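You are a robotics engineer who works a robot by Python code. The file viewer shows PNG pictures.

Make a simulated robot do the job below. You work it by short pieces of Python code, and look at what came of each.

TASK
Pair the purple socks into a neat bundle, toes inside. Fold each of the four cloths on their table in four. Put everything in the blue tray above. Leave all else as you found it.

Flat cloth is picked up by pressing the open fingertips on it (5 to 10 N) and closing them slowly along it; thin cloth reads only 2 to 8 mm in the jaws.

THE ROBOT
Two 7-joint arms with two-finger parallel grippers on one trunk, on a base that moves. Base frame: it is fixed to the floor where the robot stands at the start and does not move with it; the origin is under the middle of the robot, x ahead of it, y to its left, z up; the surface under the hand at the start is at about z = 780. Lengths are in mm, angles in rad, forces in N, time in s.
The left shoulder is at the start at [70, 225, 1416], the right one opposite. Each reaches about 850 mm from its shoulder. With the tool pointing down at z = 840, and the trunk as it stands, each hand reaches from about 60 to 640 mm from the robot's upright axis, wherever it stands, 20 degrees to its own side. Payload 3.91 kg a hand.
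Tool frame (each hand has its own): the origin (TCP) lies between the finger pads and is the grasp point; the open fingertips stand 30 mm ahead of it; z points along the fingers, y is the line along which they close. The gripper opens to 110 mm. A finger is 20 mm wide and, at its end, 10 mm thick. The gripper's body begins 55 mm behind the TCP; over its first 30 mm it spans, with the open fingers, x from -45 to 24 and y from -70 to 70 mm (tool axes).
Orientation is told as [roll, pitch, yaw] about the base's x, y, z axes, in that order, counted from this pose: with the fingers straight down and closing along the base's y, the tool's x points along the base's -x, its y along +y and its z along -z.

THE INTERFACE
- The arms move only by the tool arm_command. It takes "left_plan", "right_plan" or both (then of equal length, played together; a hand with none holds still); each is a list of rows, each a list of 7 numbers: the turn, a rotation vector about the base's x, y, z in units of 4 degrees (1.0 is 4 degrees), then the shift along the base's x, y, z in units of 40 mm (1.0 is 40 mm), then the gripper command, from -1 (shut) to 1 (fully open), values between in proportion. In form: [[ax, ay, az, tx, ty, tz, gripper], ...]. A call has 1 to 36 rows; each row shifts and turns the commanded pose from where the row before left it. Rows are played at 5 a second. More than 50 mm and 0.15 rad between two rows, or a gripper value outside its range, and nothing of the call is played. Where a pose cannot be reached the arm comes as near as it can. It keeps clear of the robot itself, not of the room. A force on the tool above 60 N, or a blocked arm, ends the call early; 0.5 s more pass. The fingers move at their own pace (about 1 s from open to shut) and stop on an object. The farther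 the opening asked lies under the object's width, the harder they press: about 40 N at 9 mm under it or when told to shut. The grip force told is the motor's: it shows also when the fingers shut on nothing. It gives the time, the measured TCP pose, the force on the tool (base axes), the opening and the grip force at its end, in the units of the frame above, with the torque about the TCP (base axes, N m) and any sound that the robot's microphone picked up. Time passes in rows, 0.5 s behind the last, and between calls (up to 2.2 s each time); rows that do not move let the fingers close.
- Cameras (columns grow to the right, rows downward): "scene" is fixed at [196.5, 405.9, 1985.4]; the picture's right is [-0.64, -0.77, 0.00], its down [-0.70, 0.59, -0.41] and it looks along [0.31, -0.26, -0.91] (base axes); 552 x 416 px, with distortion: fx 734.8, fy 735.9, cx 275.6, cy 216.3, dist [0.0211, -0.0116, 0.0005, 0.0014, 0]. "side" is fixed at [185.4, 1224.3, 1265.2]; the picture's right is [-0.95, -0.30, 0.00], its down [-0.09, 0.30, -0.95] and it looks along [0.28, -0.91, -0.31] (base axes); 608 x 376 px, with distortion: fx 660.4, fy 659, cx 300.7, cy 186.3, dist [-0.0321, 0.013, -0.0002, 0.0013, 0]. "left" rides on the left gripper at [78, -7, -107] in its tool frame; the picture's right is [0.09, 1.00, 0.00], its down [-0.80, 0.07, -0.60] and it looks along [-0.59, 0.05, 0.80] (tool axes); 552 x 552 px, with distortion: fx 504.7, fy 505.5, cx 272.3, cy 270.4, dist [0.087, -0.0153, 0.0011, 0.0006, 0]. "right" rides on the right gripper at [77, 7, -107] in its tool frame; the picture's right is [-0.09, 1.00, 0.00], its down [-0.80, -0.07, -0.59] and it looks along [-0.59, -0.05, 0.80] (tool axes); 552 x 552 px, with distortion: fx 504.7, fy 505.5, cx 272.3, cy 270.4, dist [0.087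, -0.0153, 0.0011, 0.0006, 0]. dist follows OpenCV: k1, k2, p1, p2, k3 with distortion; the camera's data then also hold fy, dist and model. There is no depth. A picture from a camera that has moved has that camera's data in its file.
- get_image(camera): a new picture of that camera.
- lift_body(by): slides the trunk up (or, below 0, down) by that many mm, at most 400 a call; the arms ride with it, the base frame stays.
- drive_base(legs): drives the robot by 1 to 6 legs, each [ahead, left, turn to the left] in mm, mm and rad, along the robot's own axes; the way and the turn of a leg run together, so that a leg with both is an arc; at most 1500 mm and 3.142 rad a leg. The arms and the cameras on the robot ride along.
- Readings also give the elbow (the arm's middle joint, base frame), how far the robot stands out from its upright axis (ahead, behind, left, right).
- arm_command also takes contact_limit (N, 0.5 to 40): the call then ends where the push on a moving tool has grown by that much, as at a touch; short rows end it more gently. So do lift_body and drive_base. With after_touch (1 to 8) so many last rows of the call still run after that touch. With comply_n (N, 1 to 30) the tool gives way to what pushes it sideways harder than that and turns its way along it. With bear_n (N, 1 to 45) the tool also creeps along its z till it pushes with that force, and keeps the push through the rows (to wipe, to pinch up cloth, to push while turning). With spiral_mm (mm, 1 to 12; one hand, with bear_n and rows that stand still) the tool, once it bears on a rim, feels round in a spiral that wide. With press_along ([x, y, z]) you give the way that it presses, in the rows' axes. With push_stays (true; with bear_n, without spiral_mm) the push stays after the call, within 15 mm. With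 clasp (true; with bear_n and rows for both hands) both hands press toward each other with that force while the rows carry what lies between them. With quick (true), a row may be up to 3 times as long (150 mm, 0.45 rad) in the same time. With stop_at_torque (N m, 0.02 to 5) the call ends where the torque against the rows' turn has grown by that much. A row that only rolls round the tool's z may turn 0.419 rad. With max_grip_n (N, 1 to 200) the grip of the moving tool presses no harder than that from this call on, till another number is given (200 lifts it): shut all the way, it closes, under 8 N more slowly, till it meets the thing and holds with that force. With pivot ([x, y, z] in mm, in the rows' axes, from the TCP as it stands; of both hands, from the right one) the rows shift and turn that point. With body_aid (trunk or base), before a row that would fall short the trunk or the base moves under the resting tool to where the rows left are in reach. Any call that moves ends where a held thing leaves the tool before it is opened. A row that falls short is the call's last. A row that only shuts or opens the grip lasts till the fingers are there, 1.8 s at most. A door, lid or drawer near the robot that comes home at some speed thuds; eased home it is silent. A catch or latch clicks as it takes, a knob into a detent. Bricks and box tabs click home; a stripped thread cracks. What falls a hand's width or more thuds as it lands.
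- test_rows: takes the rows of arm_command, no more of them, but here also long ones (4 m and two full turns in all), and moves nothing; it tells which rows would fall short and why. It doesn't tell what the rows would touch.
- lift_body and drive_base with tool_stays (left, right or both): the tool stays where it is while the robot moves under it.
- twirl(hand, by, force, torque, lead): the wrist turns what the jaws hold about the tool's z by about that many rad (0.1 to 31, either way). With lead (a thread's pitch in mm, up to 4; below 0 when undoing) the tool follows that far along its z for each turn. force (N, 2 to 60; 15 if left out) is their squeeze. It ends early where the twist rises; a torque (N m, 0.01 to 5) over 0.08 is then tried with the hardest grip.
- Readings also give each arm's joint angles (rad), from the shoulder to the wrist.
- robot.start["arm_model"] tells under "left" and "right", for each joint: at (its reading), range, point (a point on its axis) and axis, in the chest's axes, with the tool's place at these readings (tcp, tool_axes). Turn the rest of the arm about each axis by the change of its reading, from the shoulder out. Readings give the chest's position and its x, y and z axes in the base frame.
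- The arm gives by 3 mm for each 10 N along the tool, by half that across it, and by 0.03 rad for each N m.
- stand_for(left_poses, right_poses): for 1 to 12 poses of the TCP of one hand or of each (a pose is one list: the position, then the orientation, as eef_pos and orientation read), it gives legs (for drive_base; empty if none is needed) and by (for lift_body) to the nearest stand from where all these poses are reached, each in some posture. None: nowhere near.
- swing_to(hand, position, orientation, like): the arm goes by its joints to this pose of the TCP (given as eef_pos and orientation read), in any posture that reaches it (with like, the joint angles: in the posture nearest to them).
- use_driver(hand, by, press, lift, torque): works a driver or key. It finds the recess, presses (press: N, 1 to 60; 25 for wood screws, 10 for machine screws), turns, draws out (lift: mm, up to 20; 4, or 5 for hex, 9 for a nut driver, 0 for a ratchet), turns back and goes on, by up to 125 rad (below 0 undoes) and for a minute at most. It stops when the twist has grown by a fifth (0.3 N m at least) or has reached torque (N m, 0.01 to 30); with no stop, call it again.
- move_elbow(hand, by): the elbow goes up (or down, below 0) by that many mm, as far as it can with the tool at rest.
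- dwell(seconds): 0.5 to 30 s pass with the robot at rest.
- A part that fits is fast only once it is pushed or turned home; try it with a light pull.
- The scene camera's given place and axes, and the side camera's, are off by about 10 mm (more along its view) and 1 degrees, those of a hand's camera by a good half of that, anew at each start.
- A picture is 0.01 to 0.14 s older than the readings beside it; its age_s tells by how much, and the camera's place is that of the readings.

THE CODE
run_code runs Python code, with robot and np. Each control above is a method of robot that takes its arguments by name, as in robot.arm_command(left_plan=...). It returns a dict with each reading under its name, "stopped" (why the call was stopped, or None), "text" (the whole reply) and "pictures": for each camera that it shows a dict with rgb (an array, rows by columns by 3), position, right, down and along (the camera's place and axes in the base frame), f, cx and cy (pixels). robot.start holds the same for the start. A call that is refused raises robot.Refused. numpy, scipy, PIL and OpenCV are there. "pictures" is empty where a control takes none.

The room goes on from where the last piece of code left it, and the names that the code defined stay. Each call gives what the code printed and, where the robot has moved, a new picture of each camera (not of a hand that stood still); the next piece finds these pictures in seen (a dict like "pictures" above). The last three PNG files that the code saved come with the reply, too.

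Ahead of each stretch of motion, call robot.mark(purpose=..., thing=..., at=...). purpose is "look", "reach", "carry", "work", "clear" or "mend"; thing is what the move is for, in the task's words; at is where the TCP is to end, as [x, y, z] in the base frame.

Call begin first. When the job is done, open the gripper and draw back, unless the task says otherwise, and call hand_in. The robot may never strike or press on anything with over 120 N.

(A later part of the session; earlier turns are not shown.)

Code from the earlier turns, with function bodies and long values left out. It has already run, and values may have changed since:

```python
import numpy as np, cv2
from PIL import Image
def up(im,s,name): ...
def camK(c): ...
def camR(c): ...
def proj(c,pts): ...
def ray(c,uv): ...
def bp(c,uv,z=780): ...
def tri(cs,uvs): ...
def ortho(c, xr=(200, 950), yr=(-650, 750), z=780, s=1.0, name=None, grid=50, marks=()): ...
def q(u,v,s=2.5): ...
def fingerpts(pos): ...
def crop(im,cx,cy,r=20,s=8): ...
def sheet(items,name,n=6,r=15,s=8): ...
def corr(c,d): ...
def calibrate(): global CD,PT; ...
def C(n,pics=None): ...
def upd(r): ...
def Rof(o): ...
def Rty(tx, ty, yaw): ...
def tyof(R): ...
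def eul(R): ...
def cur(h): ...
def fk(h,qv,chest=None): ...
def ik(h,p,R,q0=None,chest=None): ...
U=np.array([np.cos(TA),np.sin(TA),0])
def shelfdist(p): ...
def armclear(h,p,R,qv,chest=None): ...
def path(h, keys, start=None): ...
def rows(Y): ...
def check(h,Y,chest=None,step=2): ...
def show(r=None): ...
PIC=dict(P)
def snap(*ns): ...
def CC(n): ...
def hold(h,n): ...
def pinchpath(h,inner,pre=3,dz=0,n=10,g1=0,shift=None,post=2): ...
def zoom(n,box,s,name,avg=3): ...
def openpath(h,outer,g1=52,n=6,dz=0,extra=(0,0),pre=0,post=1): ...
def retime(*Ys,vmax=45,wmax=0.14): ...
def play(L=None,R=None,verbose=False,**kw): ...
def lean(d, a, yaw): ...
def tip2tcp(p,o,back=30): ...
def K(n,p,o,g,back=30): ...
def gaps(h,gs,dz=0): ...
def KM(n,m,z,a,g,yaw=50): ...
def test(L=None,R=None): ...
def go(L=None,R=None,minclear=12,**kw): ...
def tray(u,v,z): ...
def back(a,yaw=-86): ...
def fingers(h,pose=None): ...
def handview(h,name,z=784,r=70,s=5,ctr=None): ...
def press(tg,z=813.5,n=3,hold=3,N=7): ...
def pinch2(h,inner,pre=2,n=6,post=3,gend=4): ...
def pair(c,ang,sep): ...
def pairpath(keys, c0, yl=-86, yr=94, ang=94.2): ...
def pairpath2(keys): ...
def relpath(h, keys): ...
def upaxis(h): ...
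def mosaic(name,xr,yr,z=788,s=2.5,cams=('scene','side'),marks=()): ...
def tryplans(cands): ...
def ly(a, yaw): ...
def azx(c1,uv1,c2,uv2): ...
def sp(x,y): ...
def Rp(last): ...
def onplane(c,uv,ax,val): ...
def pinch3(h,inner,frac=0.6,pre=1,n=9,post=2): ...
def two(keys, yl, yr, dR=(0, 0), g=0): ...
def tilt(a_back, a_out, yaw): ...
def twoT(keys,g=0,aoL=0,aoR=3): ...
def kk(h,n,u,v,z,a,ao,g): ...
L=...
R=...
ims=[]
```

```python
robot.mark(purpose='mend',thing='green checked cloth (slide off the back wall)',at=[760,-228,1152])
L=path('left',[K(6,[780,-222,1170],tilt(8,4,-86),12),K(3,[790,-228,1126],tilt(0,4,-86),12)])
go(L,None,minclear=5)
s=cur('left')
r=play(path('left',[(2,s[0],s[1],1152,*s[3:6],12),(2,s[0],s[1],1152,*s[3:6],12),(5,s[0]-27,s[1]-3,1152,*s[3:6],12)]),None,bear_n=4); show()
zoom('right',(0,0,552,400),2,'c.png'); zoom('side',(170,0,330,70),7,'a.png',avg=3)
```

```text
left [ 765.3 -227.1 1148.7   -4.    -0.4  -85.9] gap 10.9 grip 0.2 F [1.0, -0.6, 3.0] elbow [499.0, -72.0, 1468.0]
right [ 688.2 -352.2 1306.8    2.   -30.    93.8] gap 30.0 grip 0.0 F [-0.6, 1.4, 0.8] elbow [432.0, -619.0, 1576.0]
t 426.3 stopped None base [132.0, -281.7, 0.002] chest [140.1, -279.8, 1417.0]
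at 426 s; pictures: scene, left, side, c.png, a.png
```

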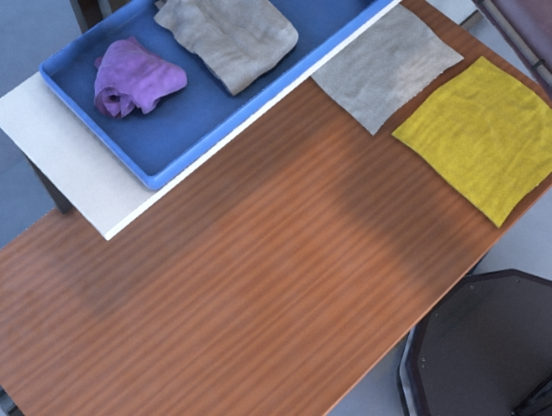

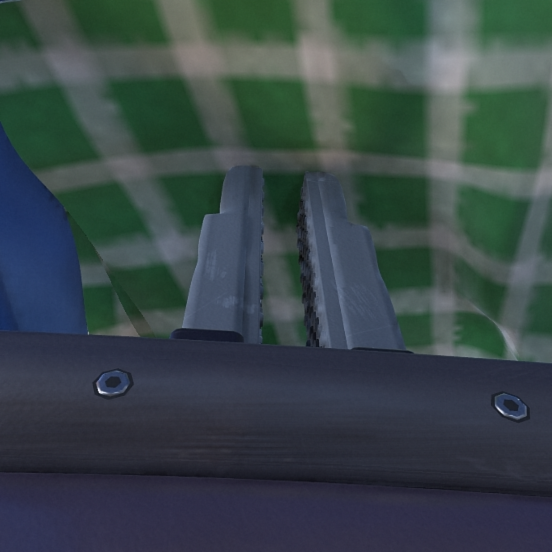

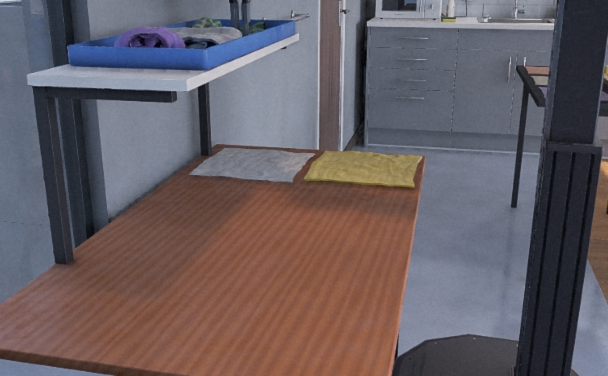

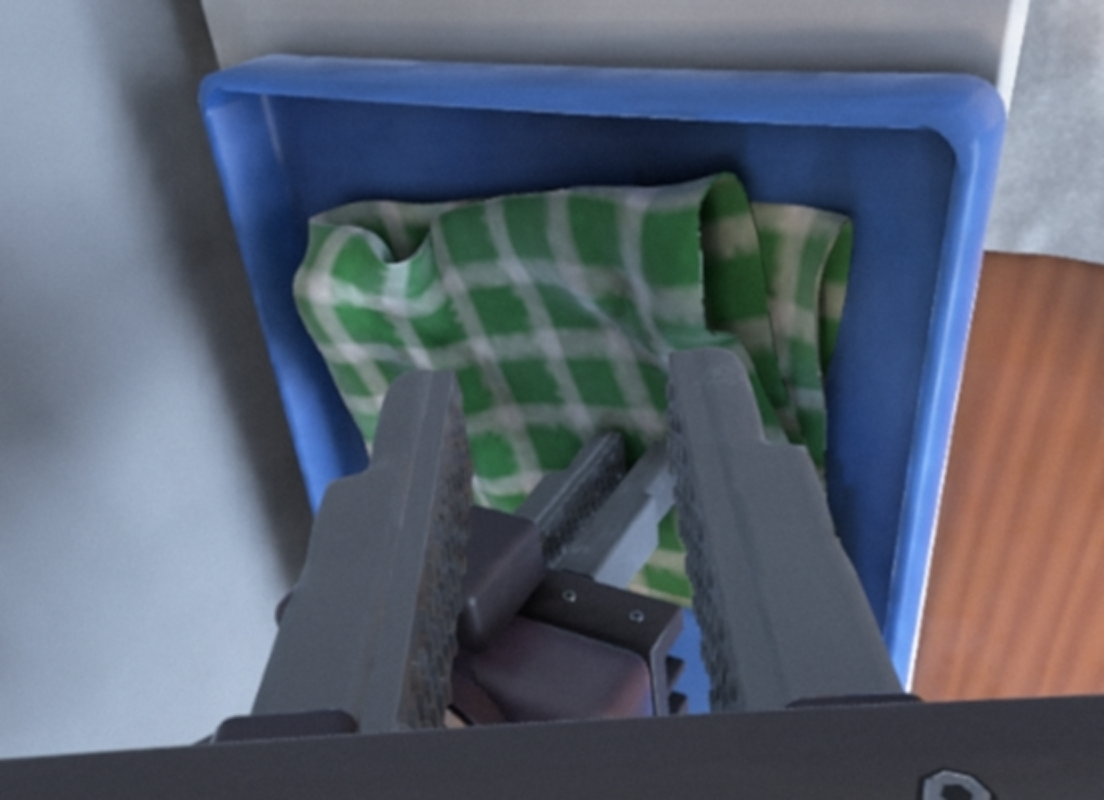

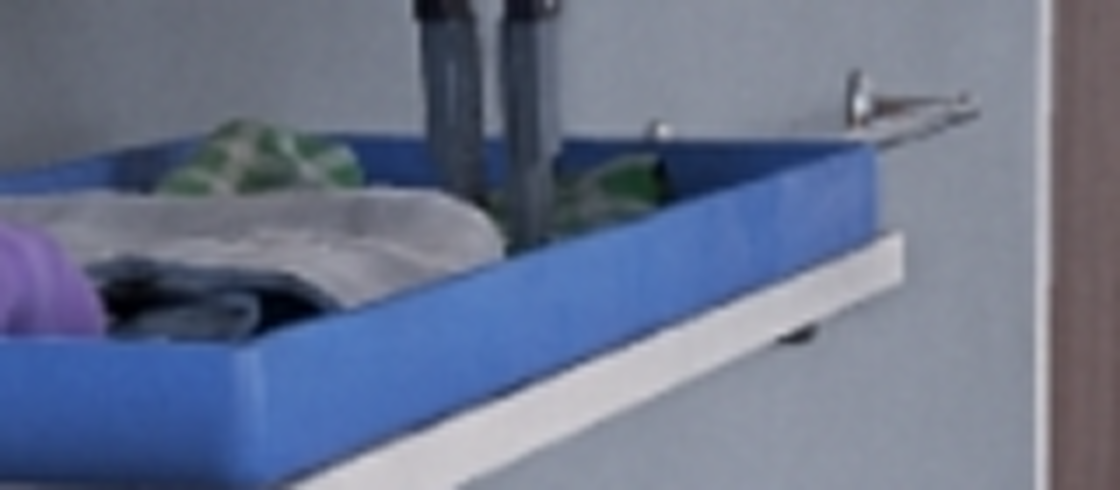

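```python
s=cur('left')
r=play(path('left',[(3,s[0]+1,s[1]-12,s[2]-0.5,*s[3:6],12)]),None)
zoom('scene',(0,0,552,416),1,None,avg=6); zoom('side',(0,0,608,376),1,None,avg=6)
ims=[]
for c in('scene','side'):
    ortho(CC(c),xr=(320,940),yr=(-540,-160),z=784,s=1.8,name='a.png',grid=20); ims.append(np.array(Image.open('a.png')))
Image.fromarray(np.hstack(ims)).save('a.png')
```

```text
at 427 s; pictures: scene, left, side, a.png
```

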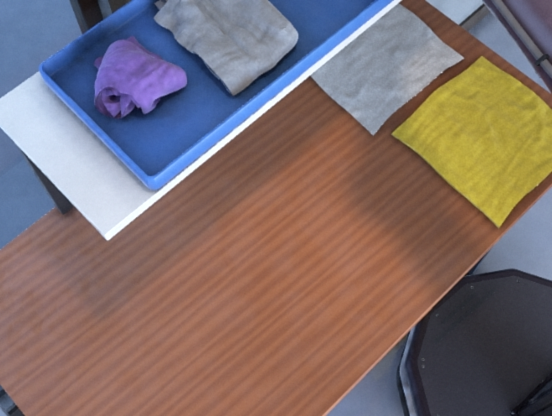

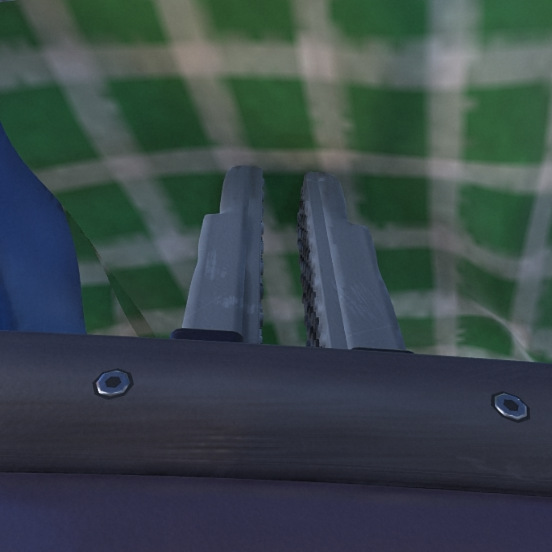

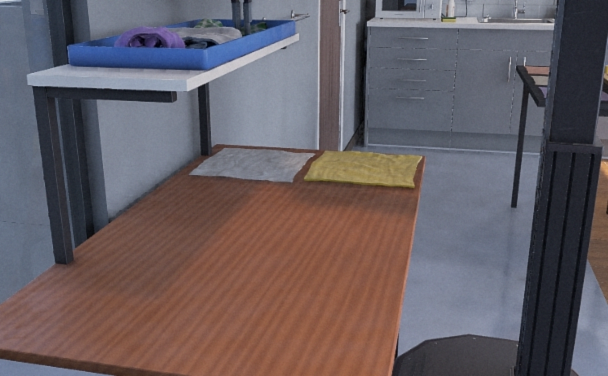

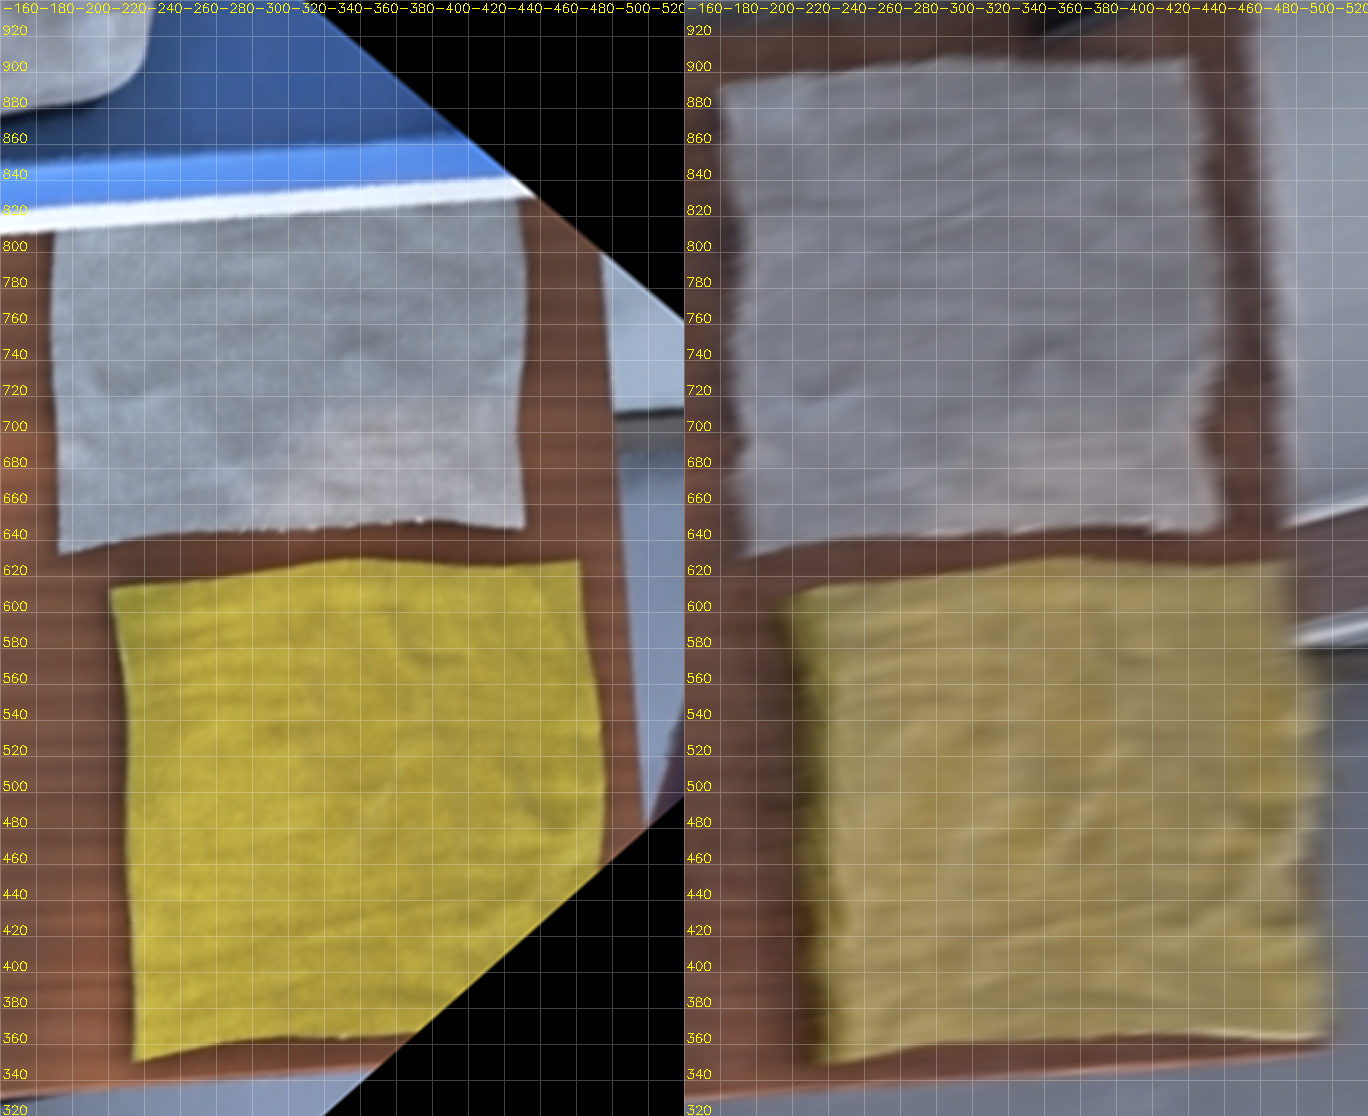

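```python
pL=np.array([587.3,-239]); pR=np.array([599.7,-470.8])
L=path('left',[K(3,[760,-238,1175],tilt(8,2,-86),20),K(5,[600,-236,1190],tilt(25,0,-86),34),K(7,[565,-238,930],tilt(6,0,-85),40),K(5,[*pL,803],tilt(0,0,-85),40)])
R=path('right',[K(3,[680,-380,1270],tilt(30,0,94),32),K(5,[590,-440,1180],tilt(25,0,94),36),K(7,[575,-468,930],tilt(6,0,94),40),K(5,[*pR,803],tilt(0,0,94),40)])
print(test(L,R)); check('left',L); check('right',R)
L2=np.vstack([L,path('left',[K(5,[510,-243,890],back(20,-86),0),K(5,[405,-248,808],back(42,-86),0)],start=L[-1])[1:]])
R2=np.vstack([R,path('right',[K(5,[523,-476,890],back(20,94),0),K(5,[418,-481,808],back(42,94),0)],start=R[-1])[1:]])
print(test(L2,R2))
```

```text
every row is in reach
left ik err max 0.0 shelf clearance [47, 83, 91, 118, 139, 109, 51, 40, 75, 61, 55, 55] q [ 1.24 -0.01 -2.35  1.04 -0.74  0.06  1.29]
right ik err max 0.0 shelf clearance [178, 178, 178, 172, 143, 94, 58, 48, 79, 65, 63, 63] q [ 1.28  0.37 -2.33  1.19 -0.67  0.02  0.88]
every row is in reach
at 427 s; pictures: scene, side
```

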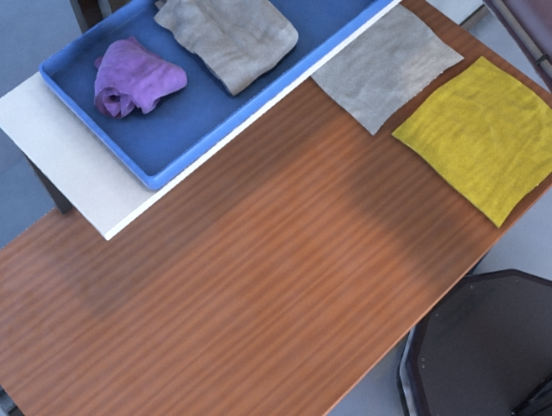

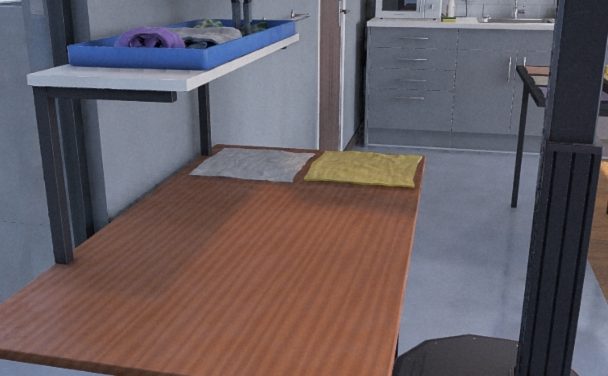

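```python
robot.mark(purpose='reach',thing='yellow cloth (far corners)',at=[593,-355,833])
go(L,R); show()
handview('left','a.png',r=60,s=6,z=785); handview('right','b.png',r=60,s=6,z=785)
Image.fromarray(np.hstack([np.array(Image.open('a.png')),np.array(Image.open('b.png'))])).save('a.png'); import os; os.remove('b.png')
```

```text
left [ 588.1 -241.   830.4   -0.2   -0.1  -85.4] gap 39.0 grip 0.1 F [0.9, 0.2, 0.9] elbow [473.0, -53.0, 1284.0]
right [ 602.2 -470.3  831.6    0.1    0.1   94. ] gap 39.0 grip 0.0 F [-0.9, 1.0, 1.0] elbow [462.0, -613.0, 1306.0]
t 432.7 stopped None base [132.0, -281.7, 0.002] chest [140.4, -280.5, 1417.2]
at 433 s; pictures: scene, right, left, side, a.png
```

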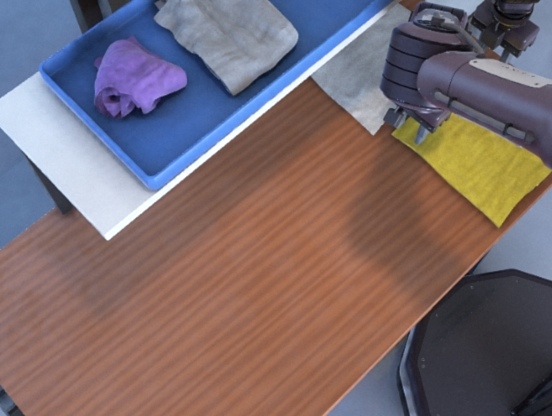

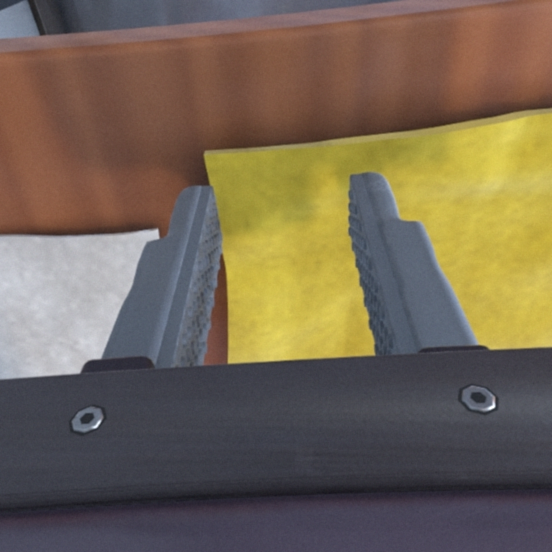

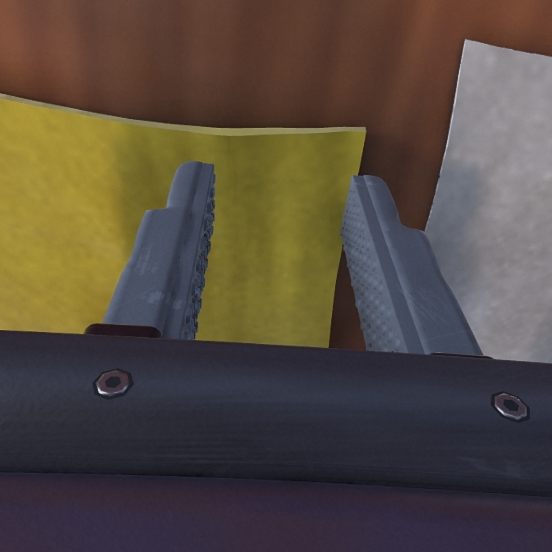

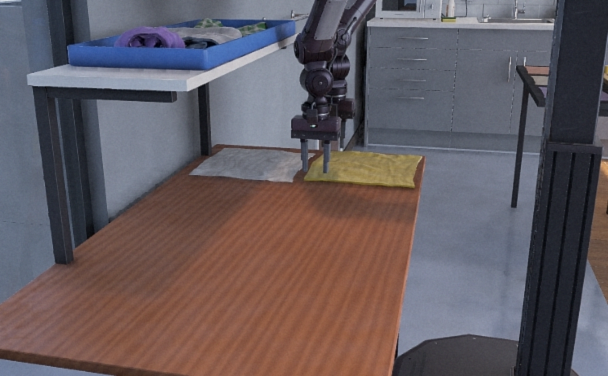

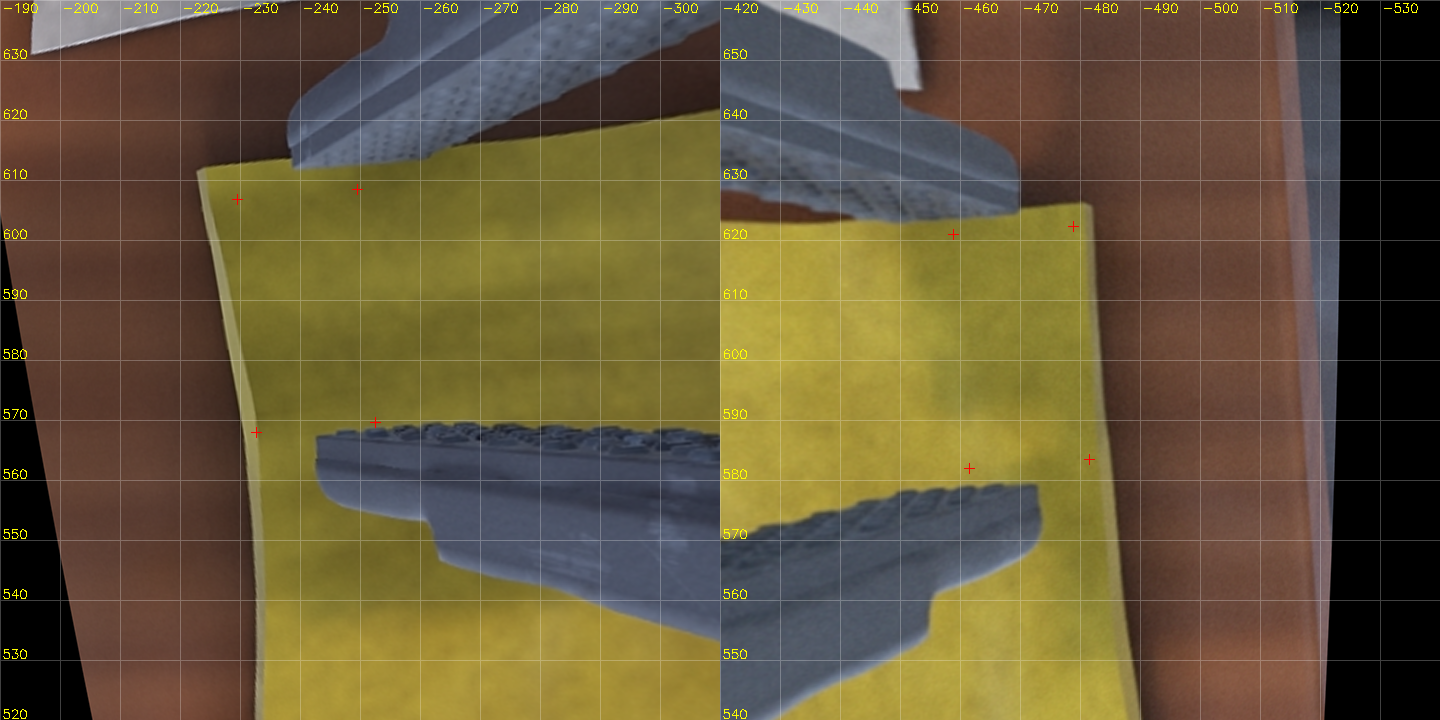

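```python
pL=[586.3,-242.5]; pR=[598,-470]
L=path('left',[(3,*pL,818,0,0,-85,40)]); R=path('right',[(3,*pR,818,0,0,94,40)])
play(L,R)
press({'left':pL,'right':pR},z=813.5,n=2,hold=3,N=8)
L=pinch3('left',-U,frac=1.0,n=8); R=pinch3('right',-U,frac=1.0,n=8)
play(L,R,bear_n=8); show()
snap('left','right')
Image.fromarray(np.hstack([PIC['left']['rgb'],PIC['right']['rgb']])).resize((1656,828),Image.BICUBIC).save('c.png')
```

```text
pressed left [ 586.7 -242.6  813.3] [0.1, 1.7, 8.6]
pressed right [ 598.2 -470.   813.4] [0.1, 0.0, 7.5]
left [ 570.5 -245.   813.1   -0.5   -0.   -84.8] gap 3.9 grip 40.2 F [3.6, -0.3, 7.7] elbow [466.0, -56.0, 1271.0]
right [ 582.1 -470.3  813.3    0.1   -0.3   93.9] gap 4.7 grip 13.0 F [1.1, 1.3, 8.4] elbow [451.0, -619.0, 1289.0]
t 442.2 stopped None base [132.1, -281.7, 0.002] chest [139.1, -280.1, 1417.7]
at 442 s; pictures: scene, right, left, side, c.png
```

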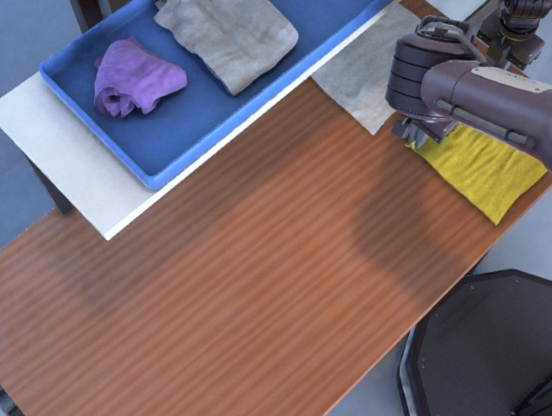

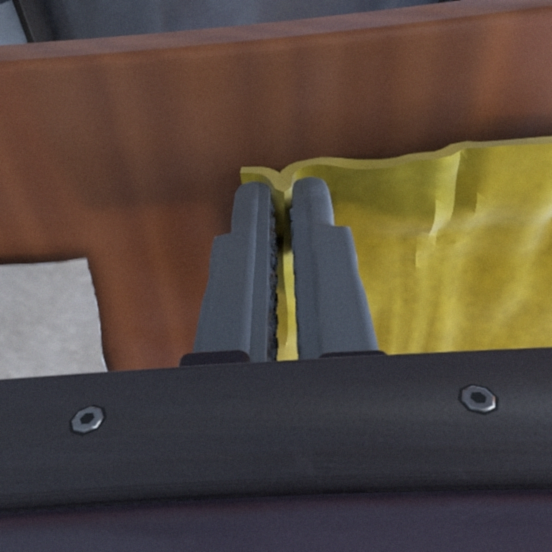

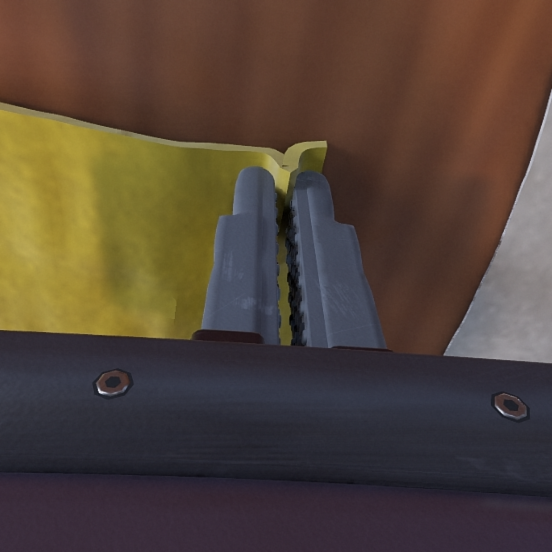

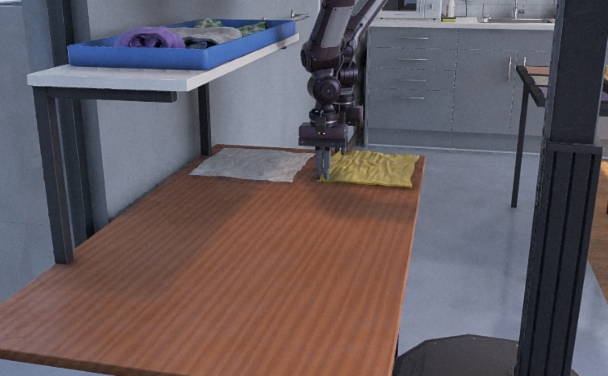

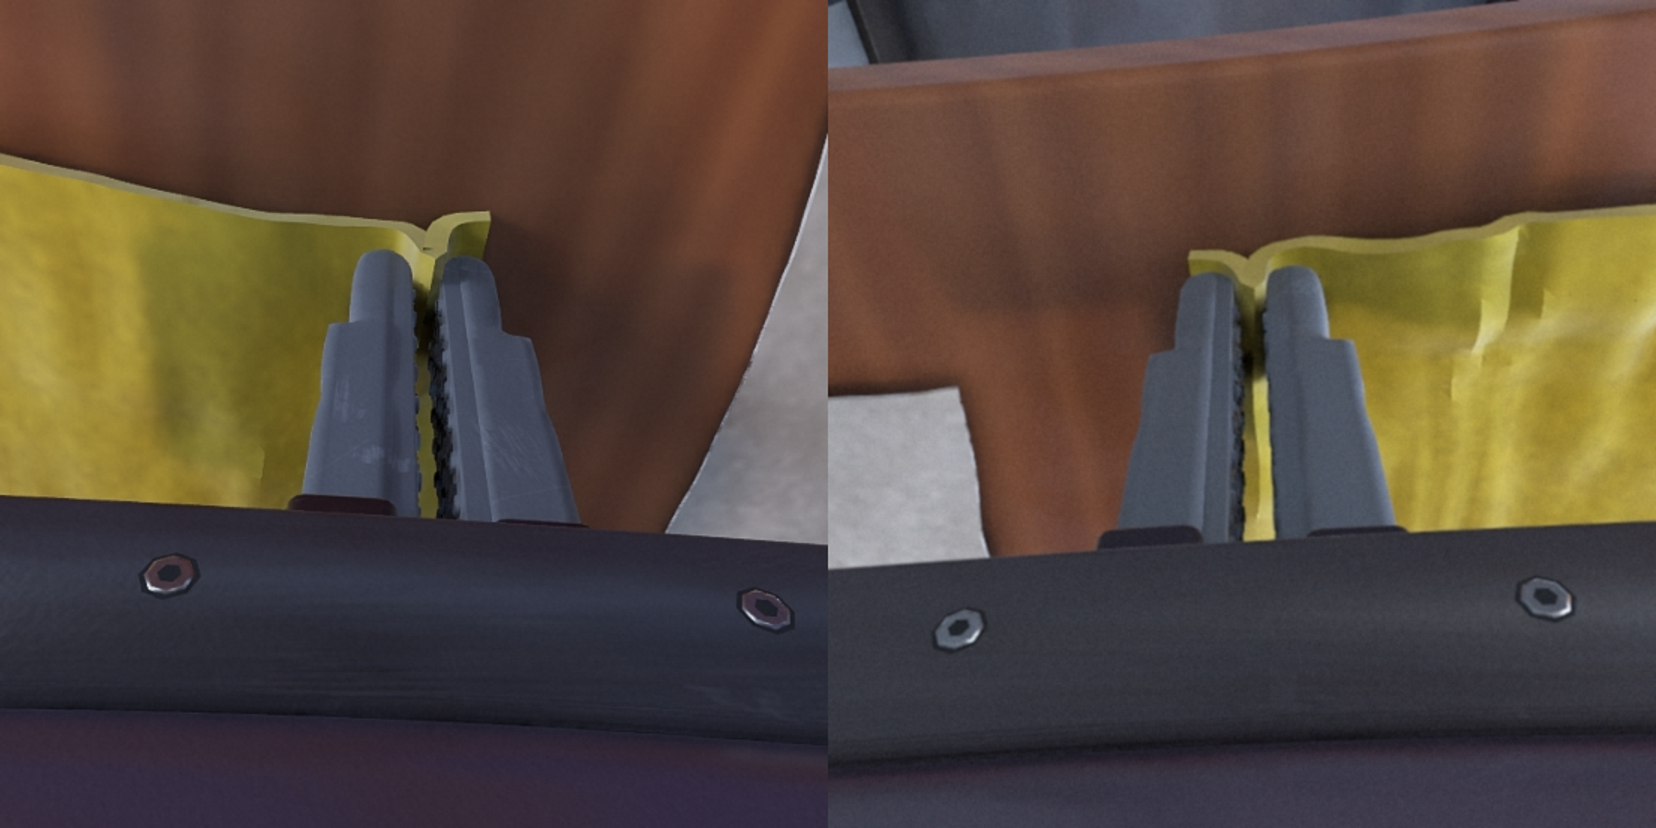

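```python
zoom('scene',(390,90,552,240),6,'b.png',avg=6); zoom('side',(290,135,430,200),9,'c.png',avg=6)
ims=[]
for c in('scene','side'):
    ortho(CC(c),xr=(320,640),yr=(-540,-200),z=784,s=2,name='a.png',grid=20); ims.append(np.array(Image.open('a.png')))
Image.fromarray(np.hstack(ims)).save('a.png')
```

```text
at 442 s; pictures: b.png, c.png, a.png
```

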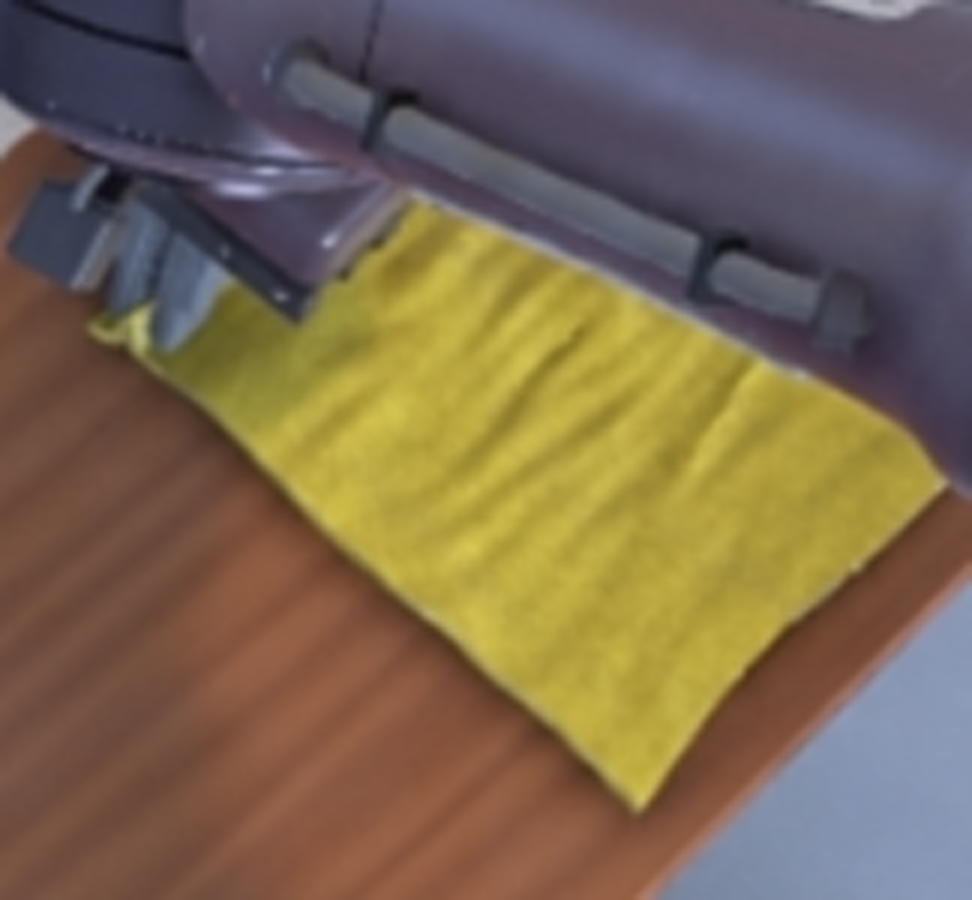

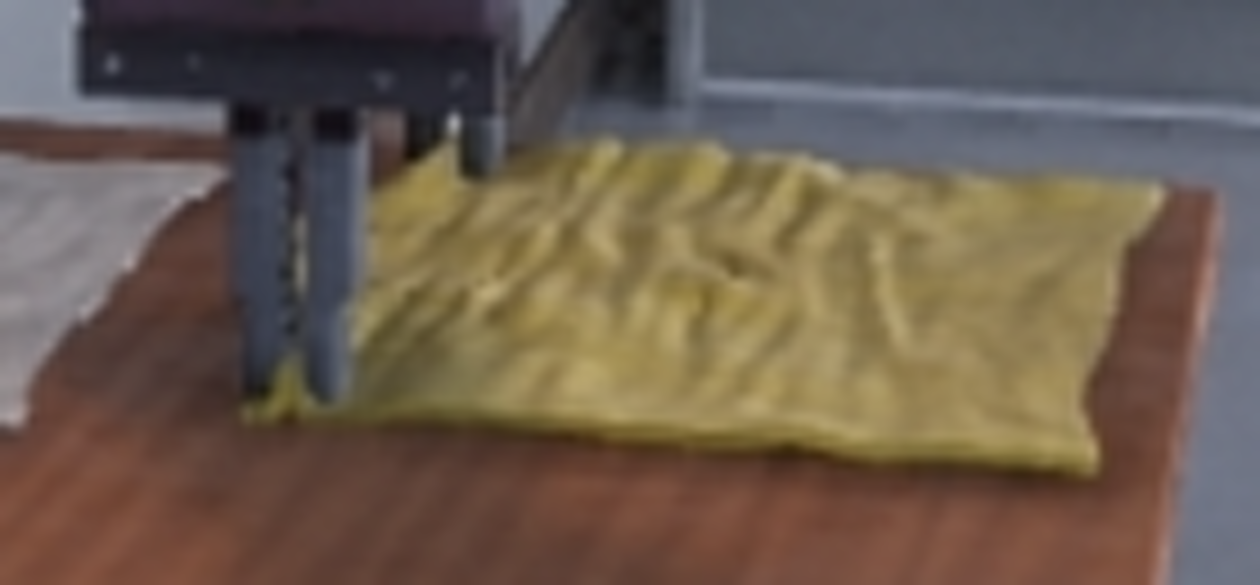

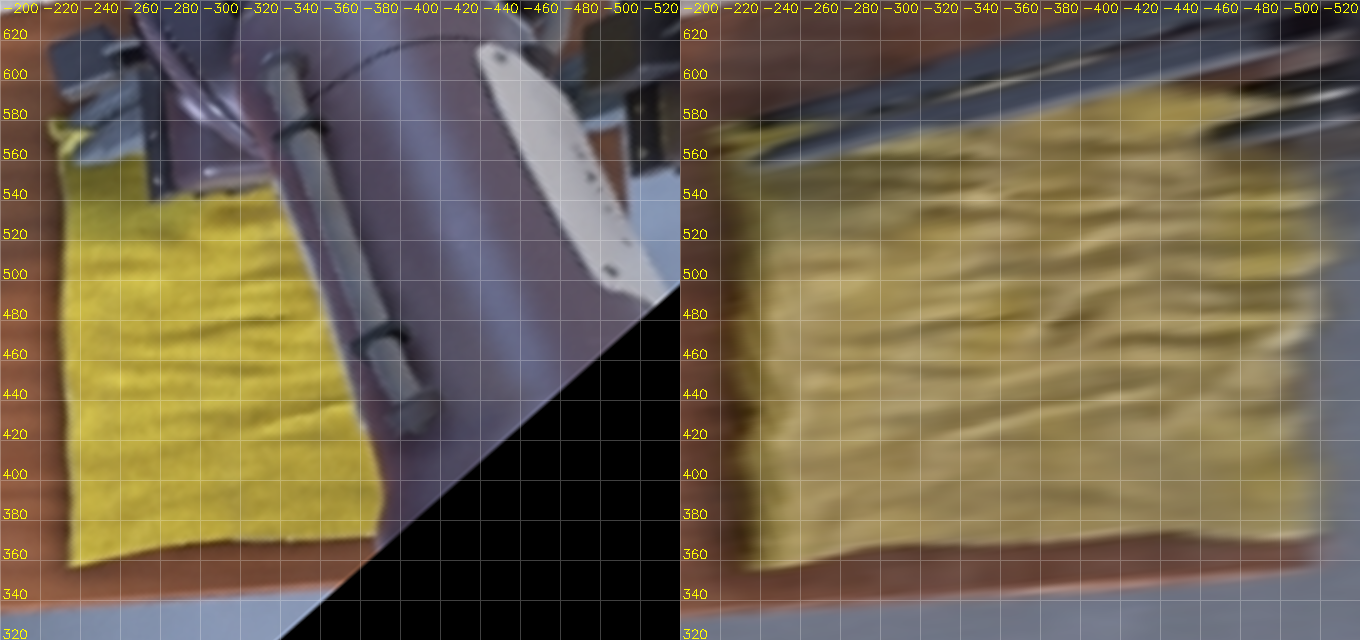

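```python
show()
def twoY(keys,g=0):
    # keys: n, x of left tips, z, lean back, y left, y right ; right tips are 14 mm farther
    kl=[K(n,[x,yl,z],back(a,-86),g) for n,x,z,a,yl,yr in keys]
    kr=[K(n,[x+14,yr,z],back(a,94),g) for n,x,z,a,yl,yr in keys]
    return path('left',kl),path('right',kr)
L,R=twoY([(3,558,818,3,-244,-471),(4,518,854,14,-245,-474),(4,468,860,26,-247,-477),(3,430,840,36,-249,-479),(4,405,808,42,-250,-480)])
print(test(L,R))
robot.mark(purpose='work',thing='yellow cloth (first fold)',at=[392,-366,830])
go(L,R,max_grip_n=25); show()
zoom('side',(290,115,450,205),7,'a.png',avg=4); zoom('scene',(390,70,552,240),6,'b.png',avg=4)
snap('left','right')
Image.fromarray(np.hstack([PIC['left']['rgb'],PIC['right']['rgb']])).resize((1656,828),Image.BICUBIC).save('c.png')
```

```text
left [ 570.5 -245.   813.1   -0.5   -0.   -84.8] gap 3.9 grip 40.2 F [3.6, -0.3, 7.7] elbow [466.0, -56.0, 1271.0]
right [ 582.1 -470.3  813.3    0.1   -0.3   93.9] gap 4.7 grip 13.0 F [1.1, 1.3, 8.4] elbow [451.0, -619.0, 1289.0]
t 442.2 stopped None base [132.1, -281.7, 0.002] chest [139.1, -280.1, 1417.7]
every row is in reach
left [ 382.6 -251.9  828.1    3.3  -41.3  -86. ] gap 4.3 grip 24.6 F [-0.7, -1.2, 0.5] elbow [414.0, -79.0, 1204.0]
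right [ 396.3 -482.2  828.1    2.8  -41.5   93.7] gap 4.3 grip 22.1 F [-1.3, 3.4, 1.5] elbow [310.0, -703.0, 1218.0]
t 446.3 stopped None base [132.0, -281.7, 0.002] chest [136.8, -281.4, 1417.5]
at 446 s; pictures: scene, right, left, side, a.png, b.png, c.png
```

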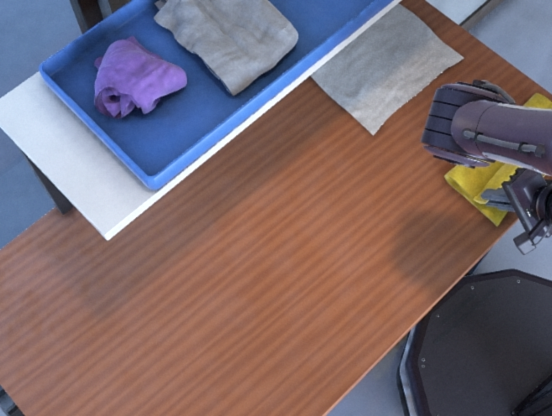

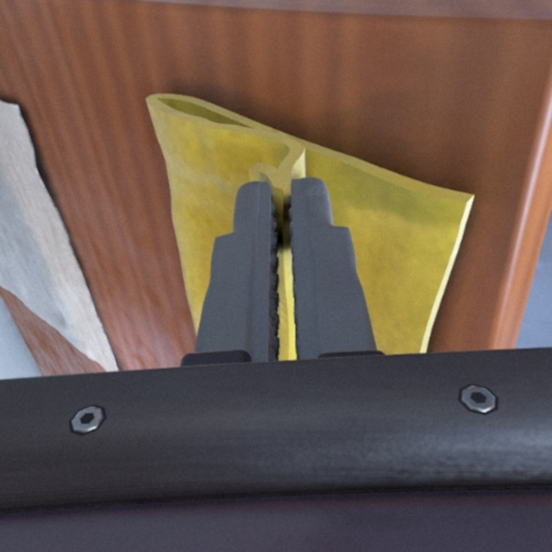

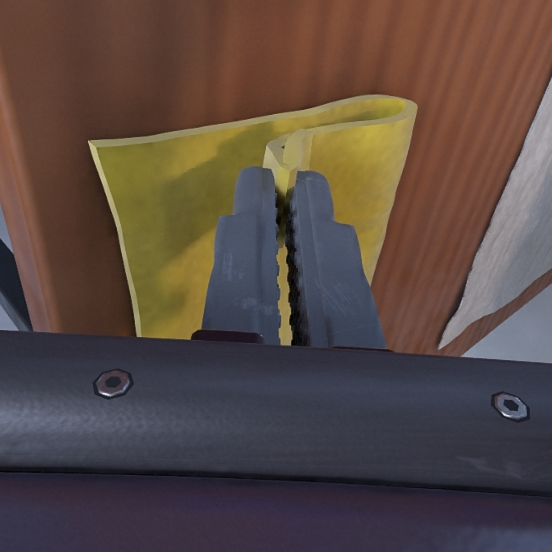

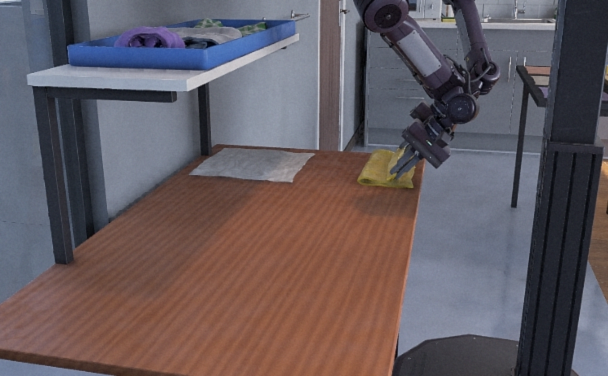

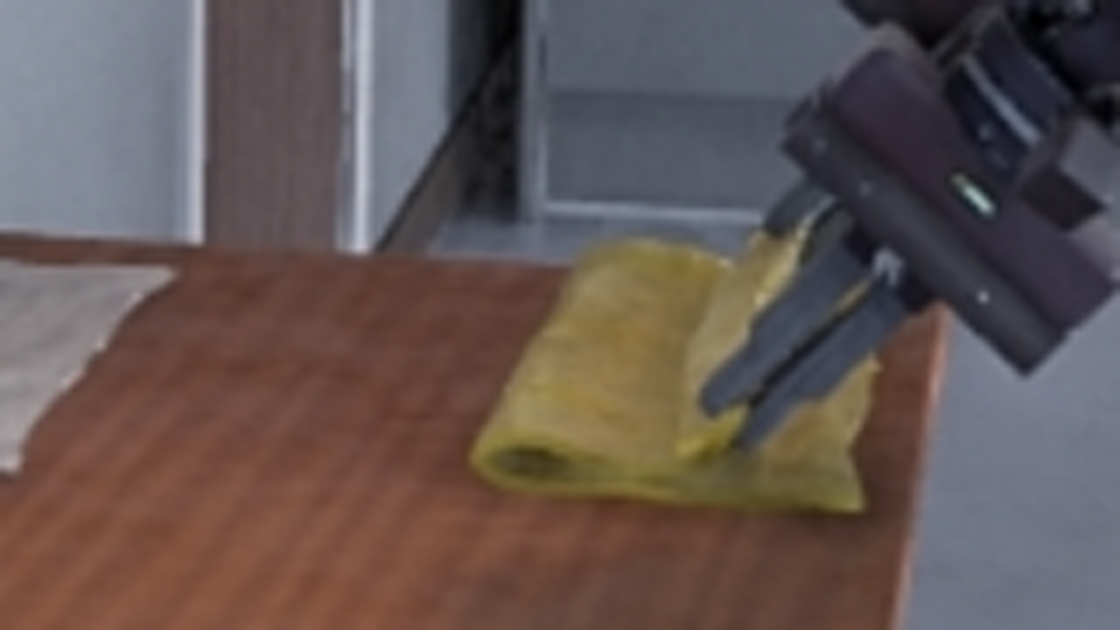

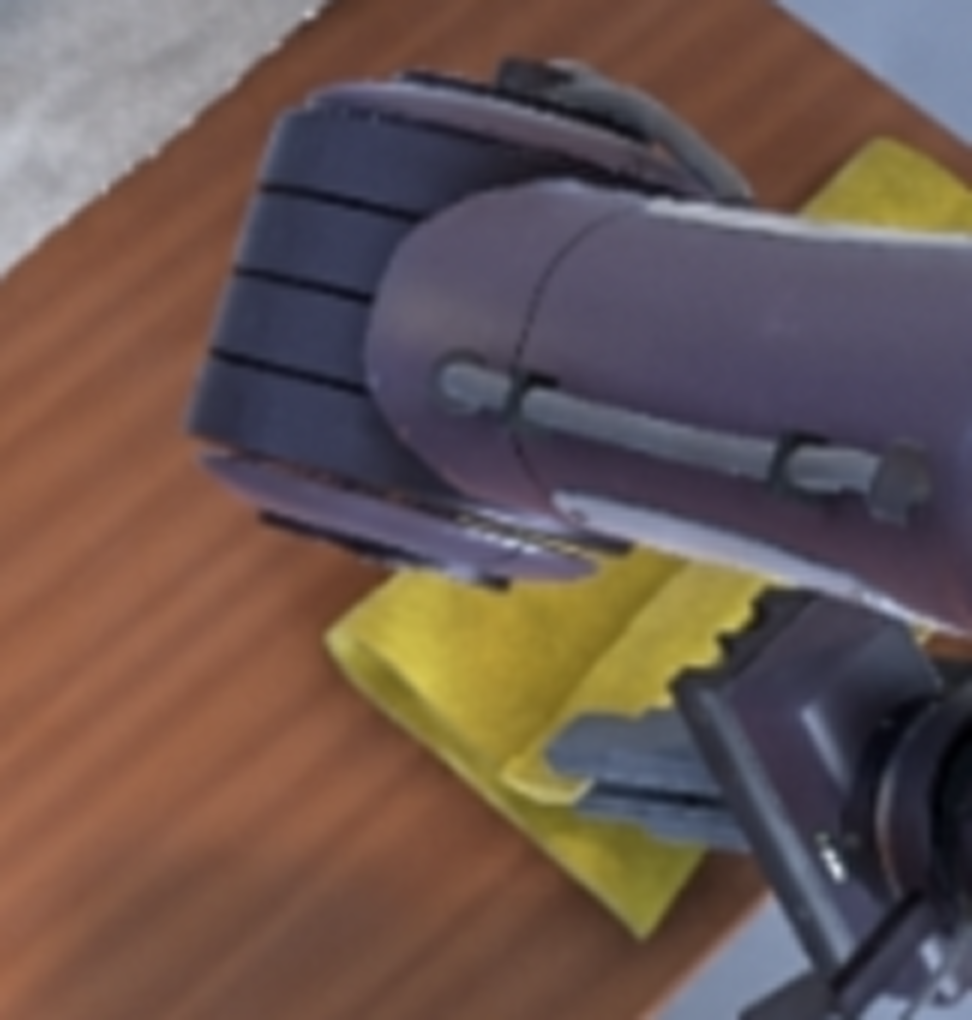

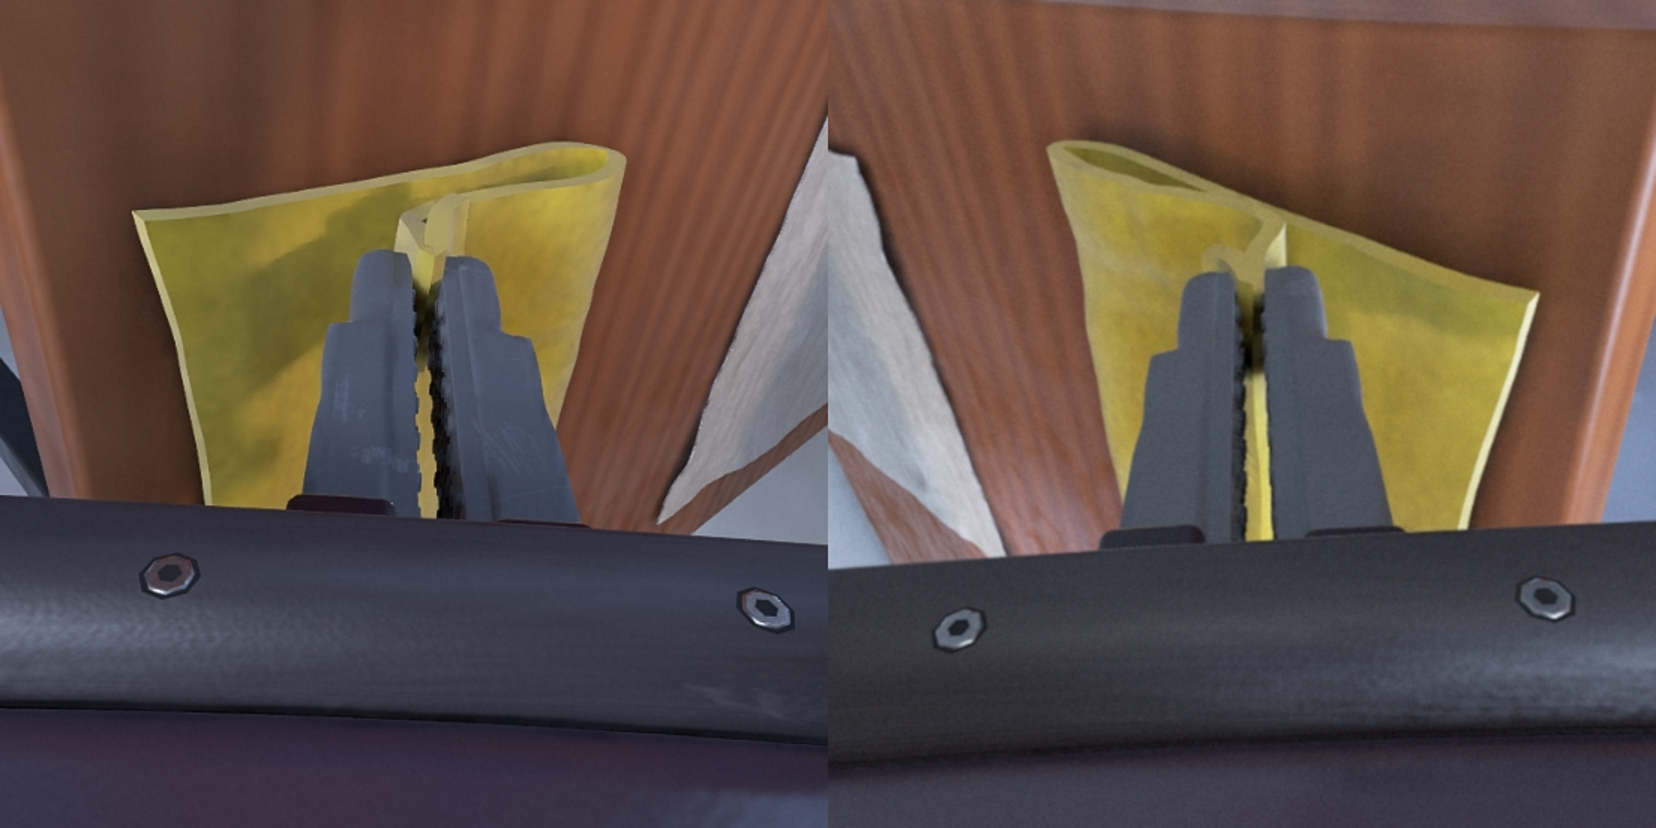

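```python
cl,cr=CC('left'),CC('right')
print('L corner',bp(cl,[(134/1.5,213/1.5)],781),'apex',bp(cl,[(626/1.5,160/1.5)],789))
print('R corner',bp(cr,[((1538-828)/1.5,293/1.5)],781),'apex',bp(cr,[((1048-828)/1.5,150/1.5)],789))
sc=CC('scene'); print('scene corner',bp(sc,[(390+642/6,70+938/6)],781),'apex',bp(sc,[(390+326/6,70+640/6)],789))
print(tri([cl,sc],[(626/1.5,160/1.5),(390+326/6,70+640/6)]))
print([ (cur(h)[:3]+30*Rty(*cur(h)[3:6])[:,2]).round(1) for h in('left','right')])
```

```text
L corner [[ 355.6  -237.65  781.  ]] apex [[ 490.66 -237.3   789.  ]]
R corner [[ 369.82 -490.11  781.  ]] apex [[ 501.64 -488.9   789.  ]]
scene corner [[ 353.99 -235.52  781.  ]] apex [[ 482.43 -230.55  789.  ]]
(array([ 482.11, -232.29,  792.51]), [np.float64(3.1714794414271736), np.float64(3.1714794414272856)])
[array([ 402.4, -250.3,  805.6]), array([ 416.2, -480.8,  805.7])]
at 446 s; pictures: none, as the robot has not moved
```

```python
def rel(h):
    up_=upaxis(h); d0=np.array([-3,0,-5.])
    return relpath(h,[(2,d0,(0,0,0),0),(1,d0,(0,0,0),9),(2,d0+up_*6,(0,0,0),22),(3,d0+up_*17,(0,0,0),40),(1,d0+up_*18,(0,0,0),40)])
robot.mark(purpose='clear',thing='yellow cloth (let the first fold go)',at=[392,-366,838])
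play(rel('left'),rel('right'),max_grip_n=200); show()
zoom('side',(290,115,450,205),7,'a.png',avg=4)
snap('left','right')
Image.fromarray(np.hstack([PIC['left']['rgb'],PIC['right']['rgb']])).resize((1656,828),Image.BICUBIC).save('c.png')
```

```text
left [ 393.  -250.3  834.5    3.7  -41.4  -85.7] gap 40.6 grip 0.1 F [-0.9, -1.8, -0.7] elbow [418.0, -73.0, 1209.0]
right [ 407.1 -481.6  834.5    2.9  -41.4   94. ] gap 40.2 grip 0.1 F [-1.7, 1.1, 1.0] elbow [292.0, -715.0, 1222.0]
t 449.1 stopped None base [132.0, -281.7, 0.002] chest [136.9, -281.2, 1417.4]
at 449 s; pictures: scene, right, left, side, a.png, c.png
```

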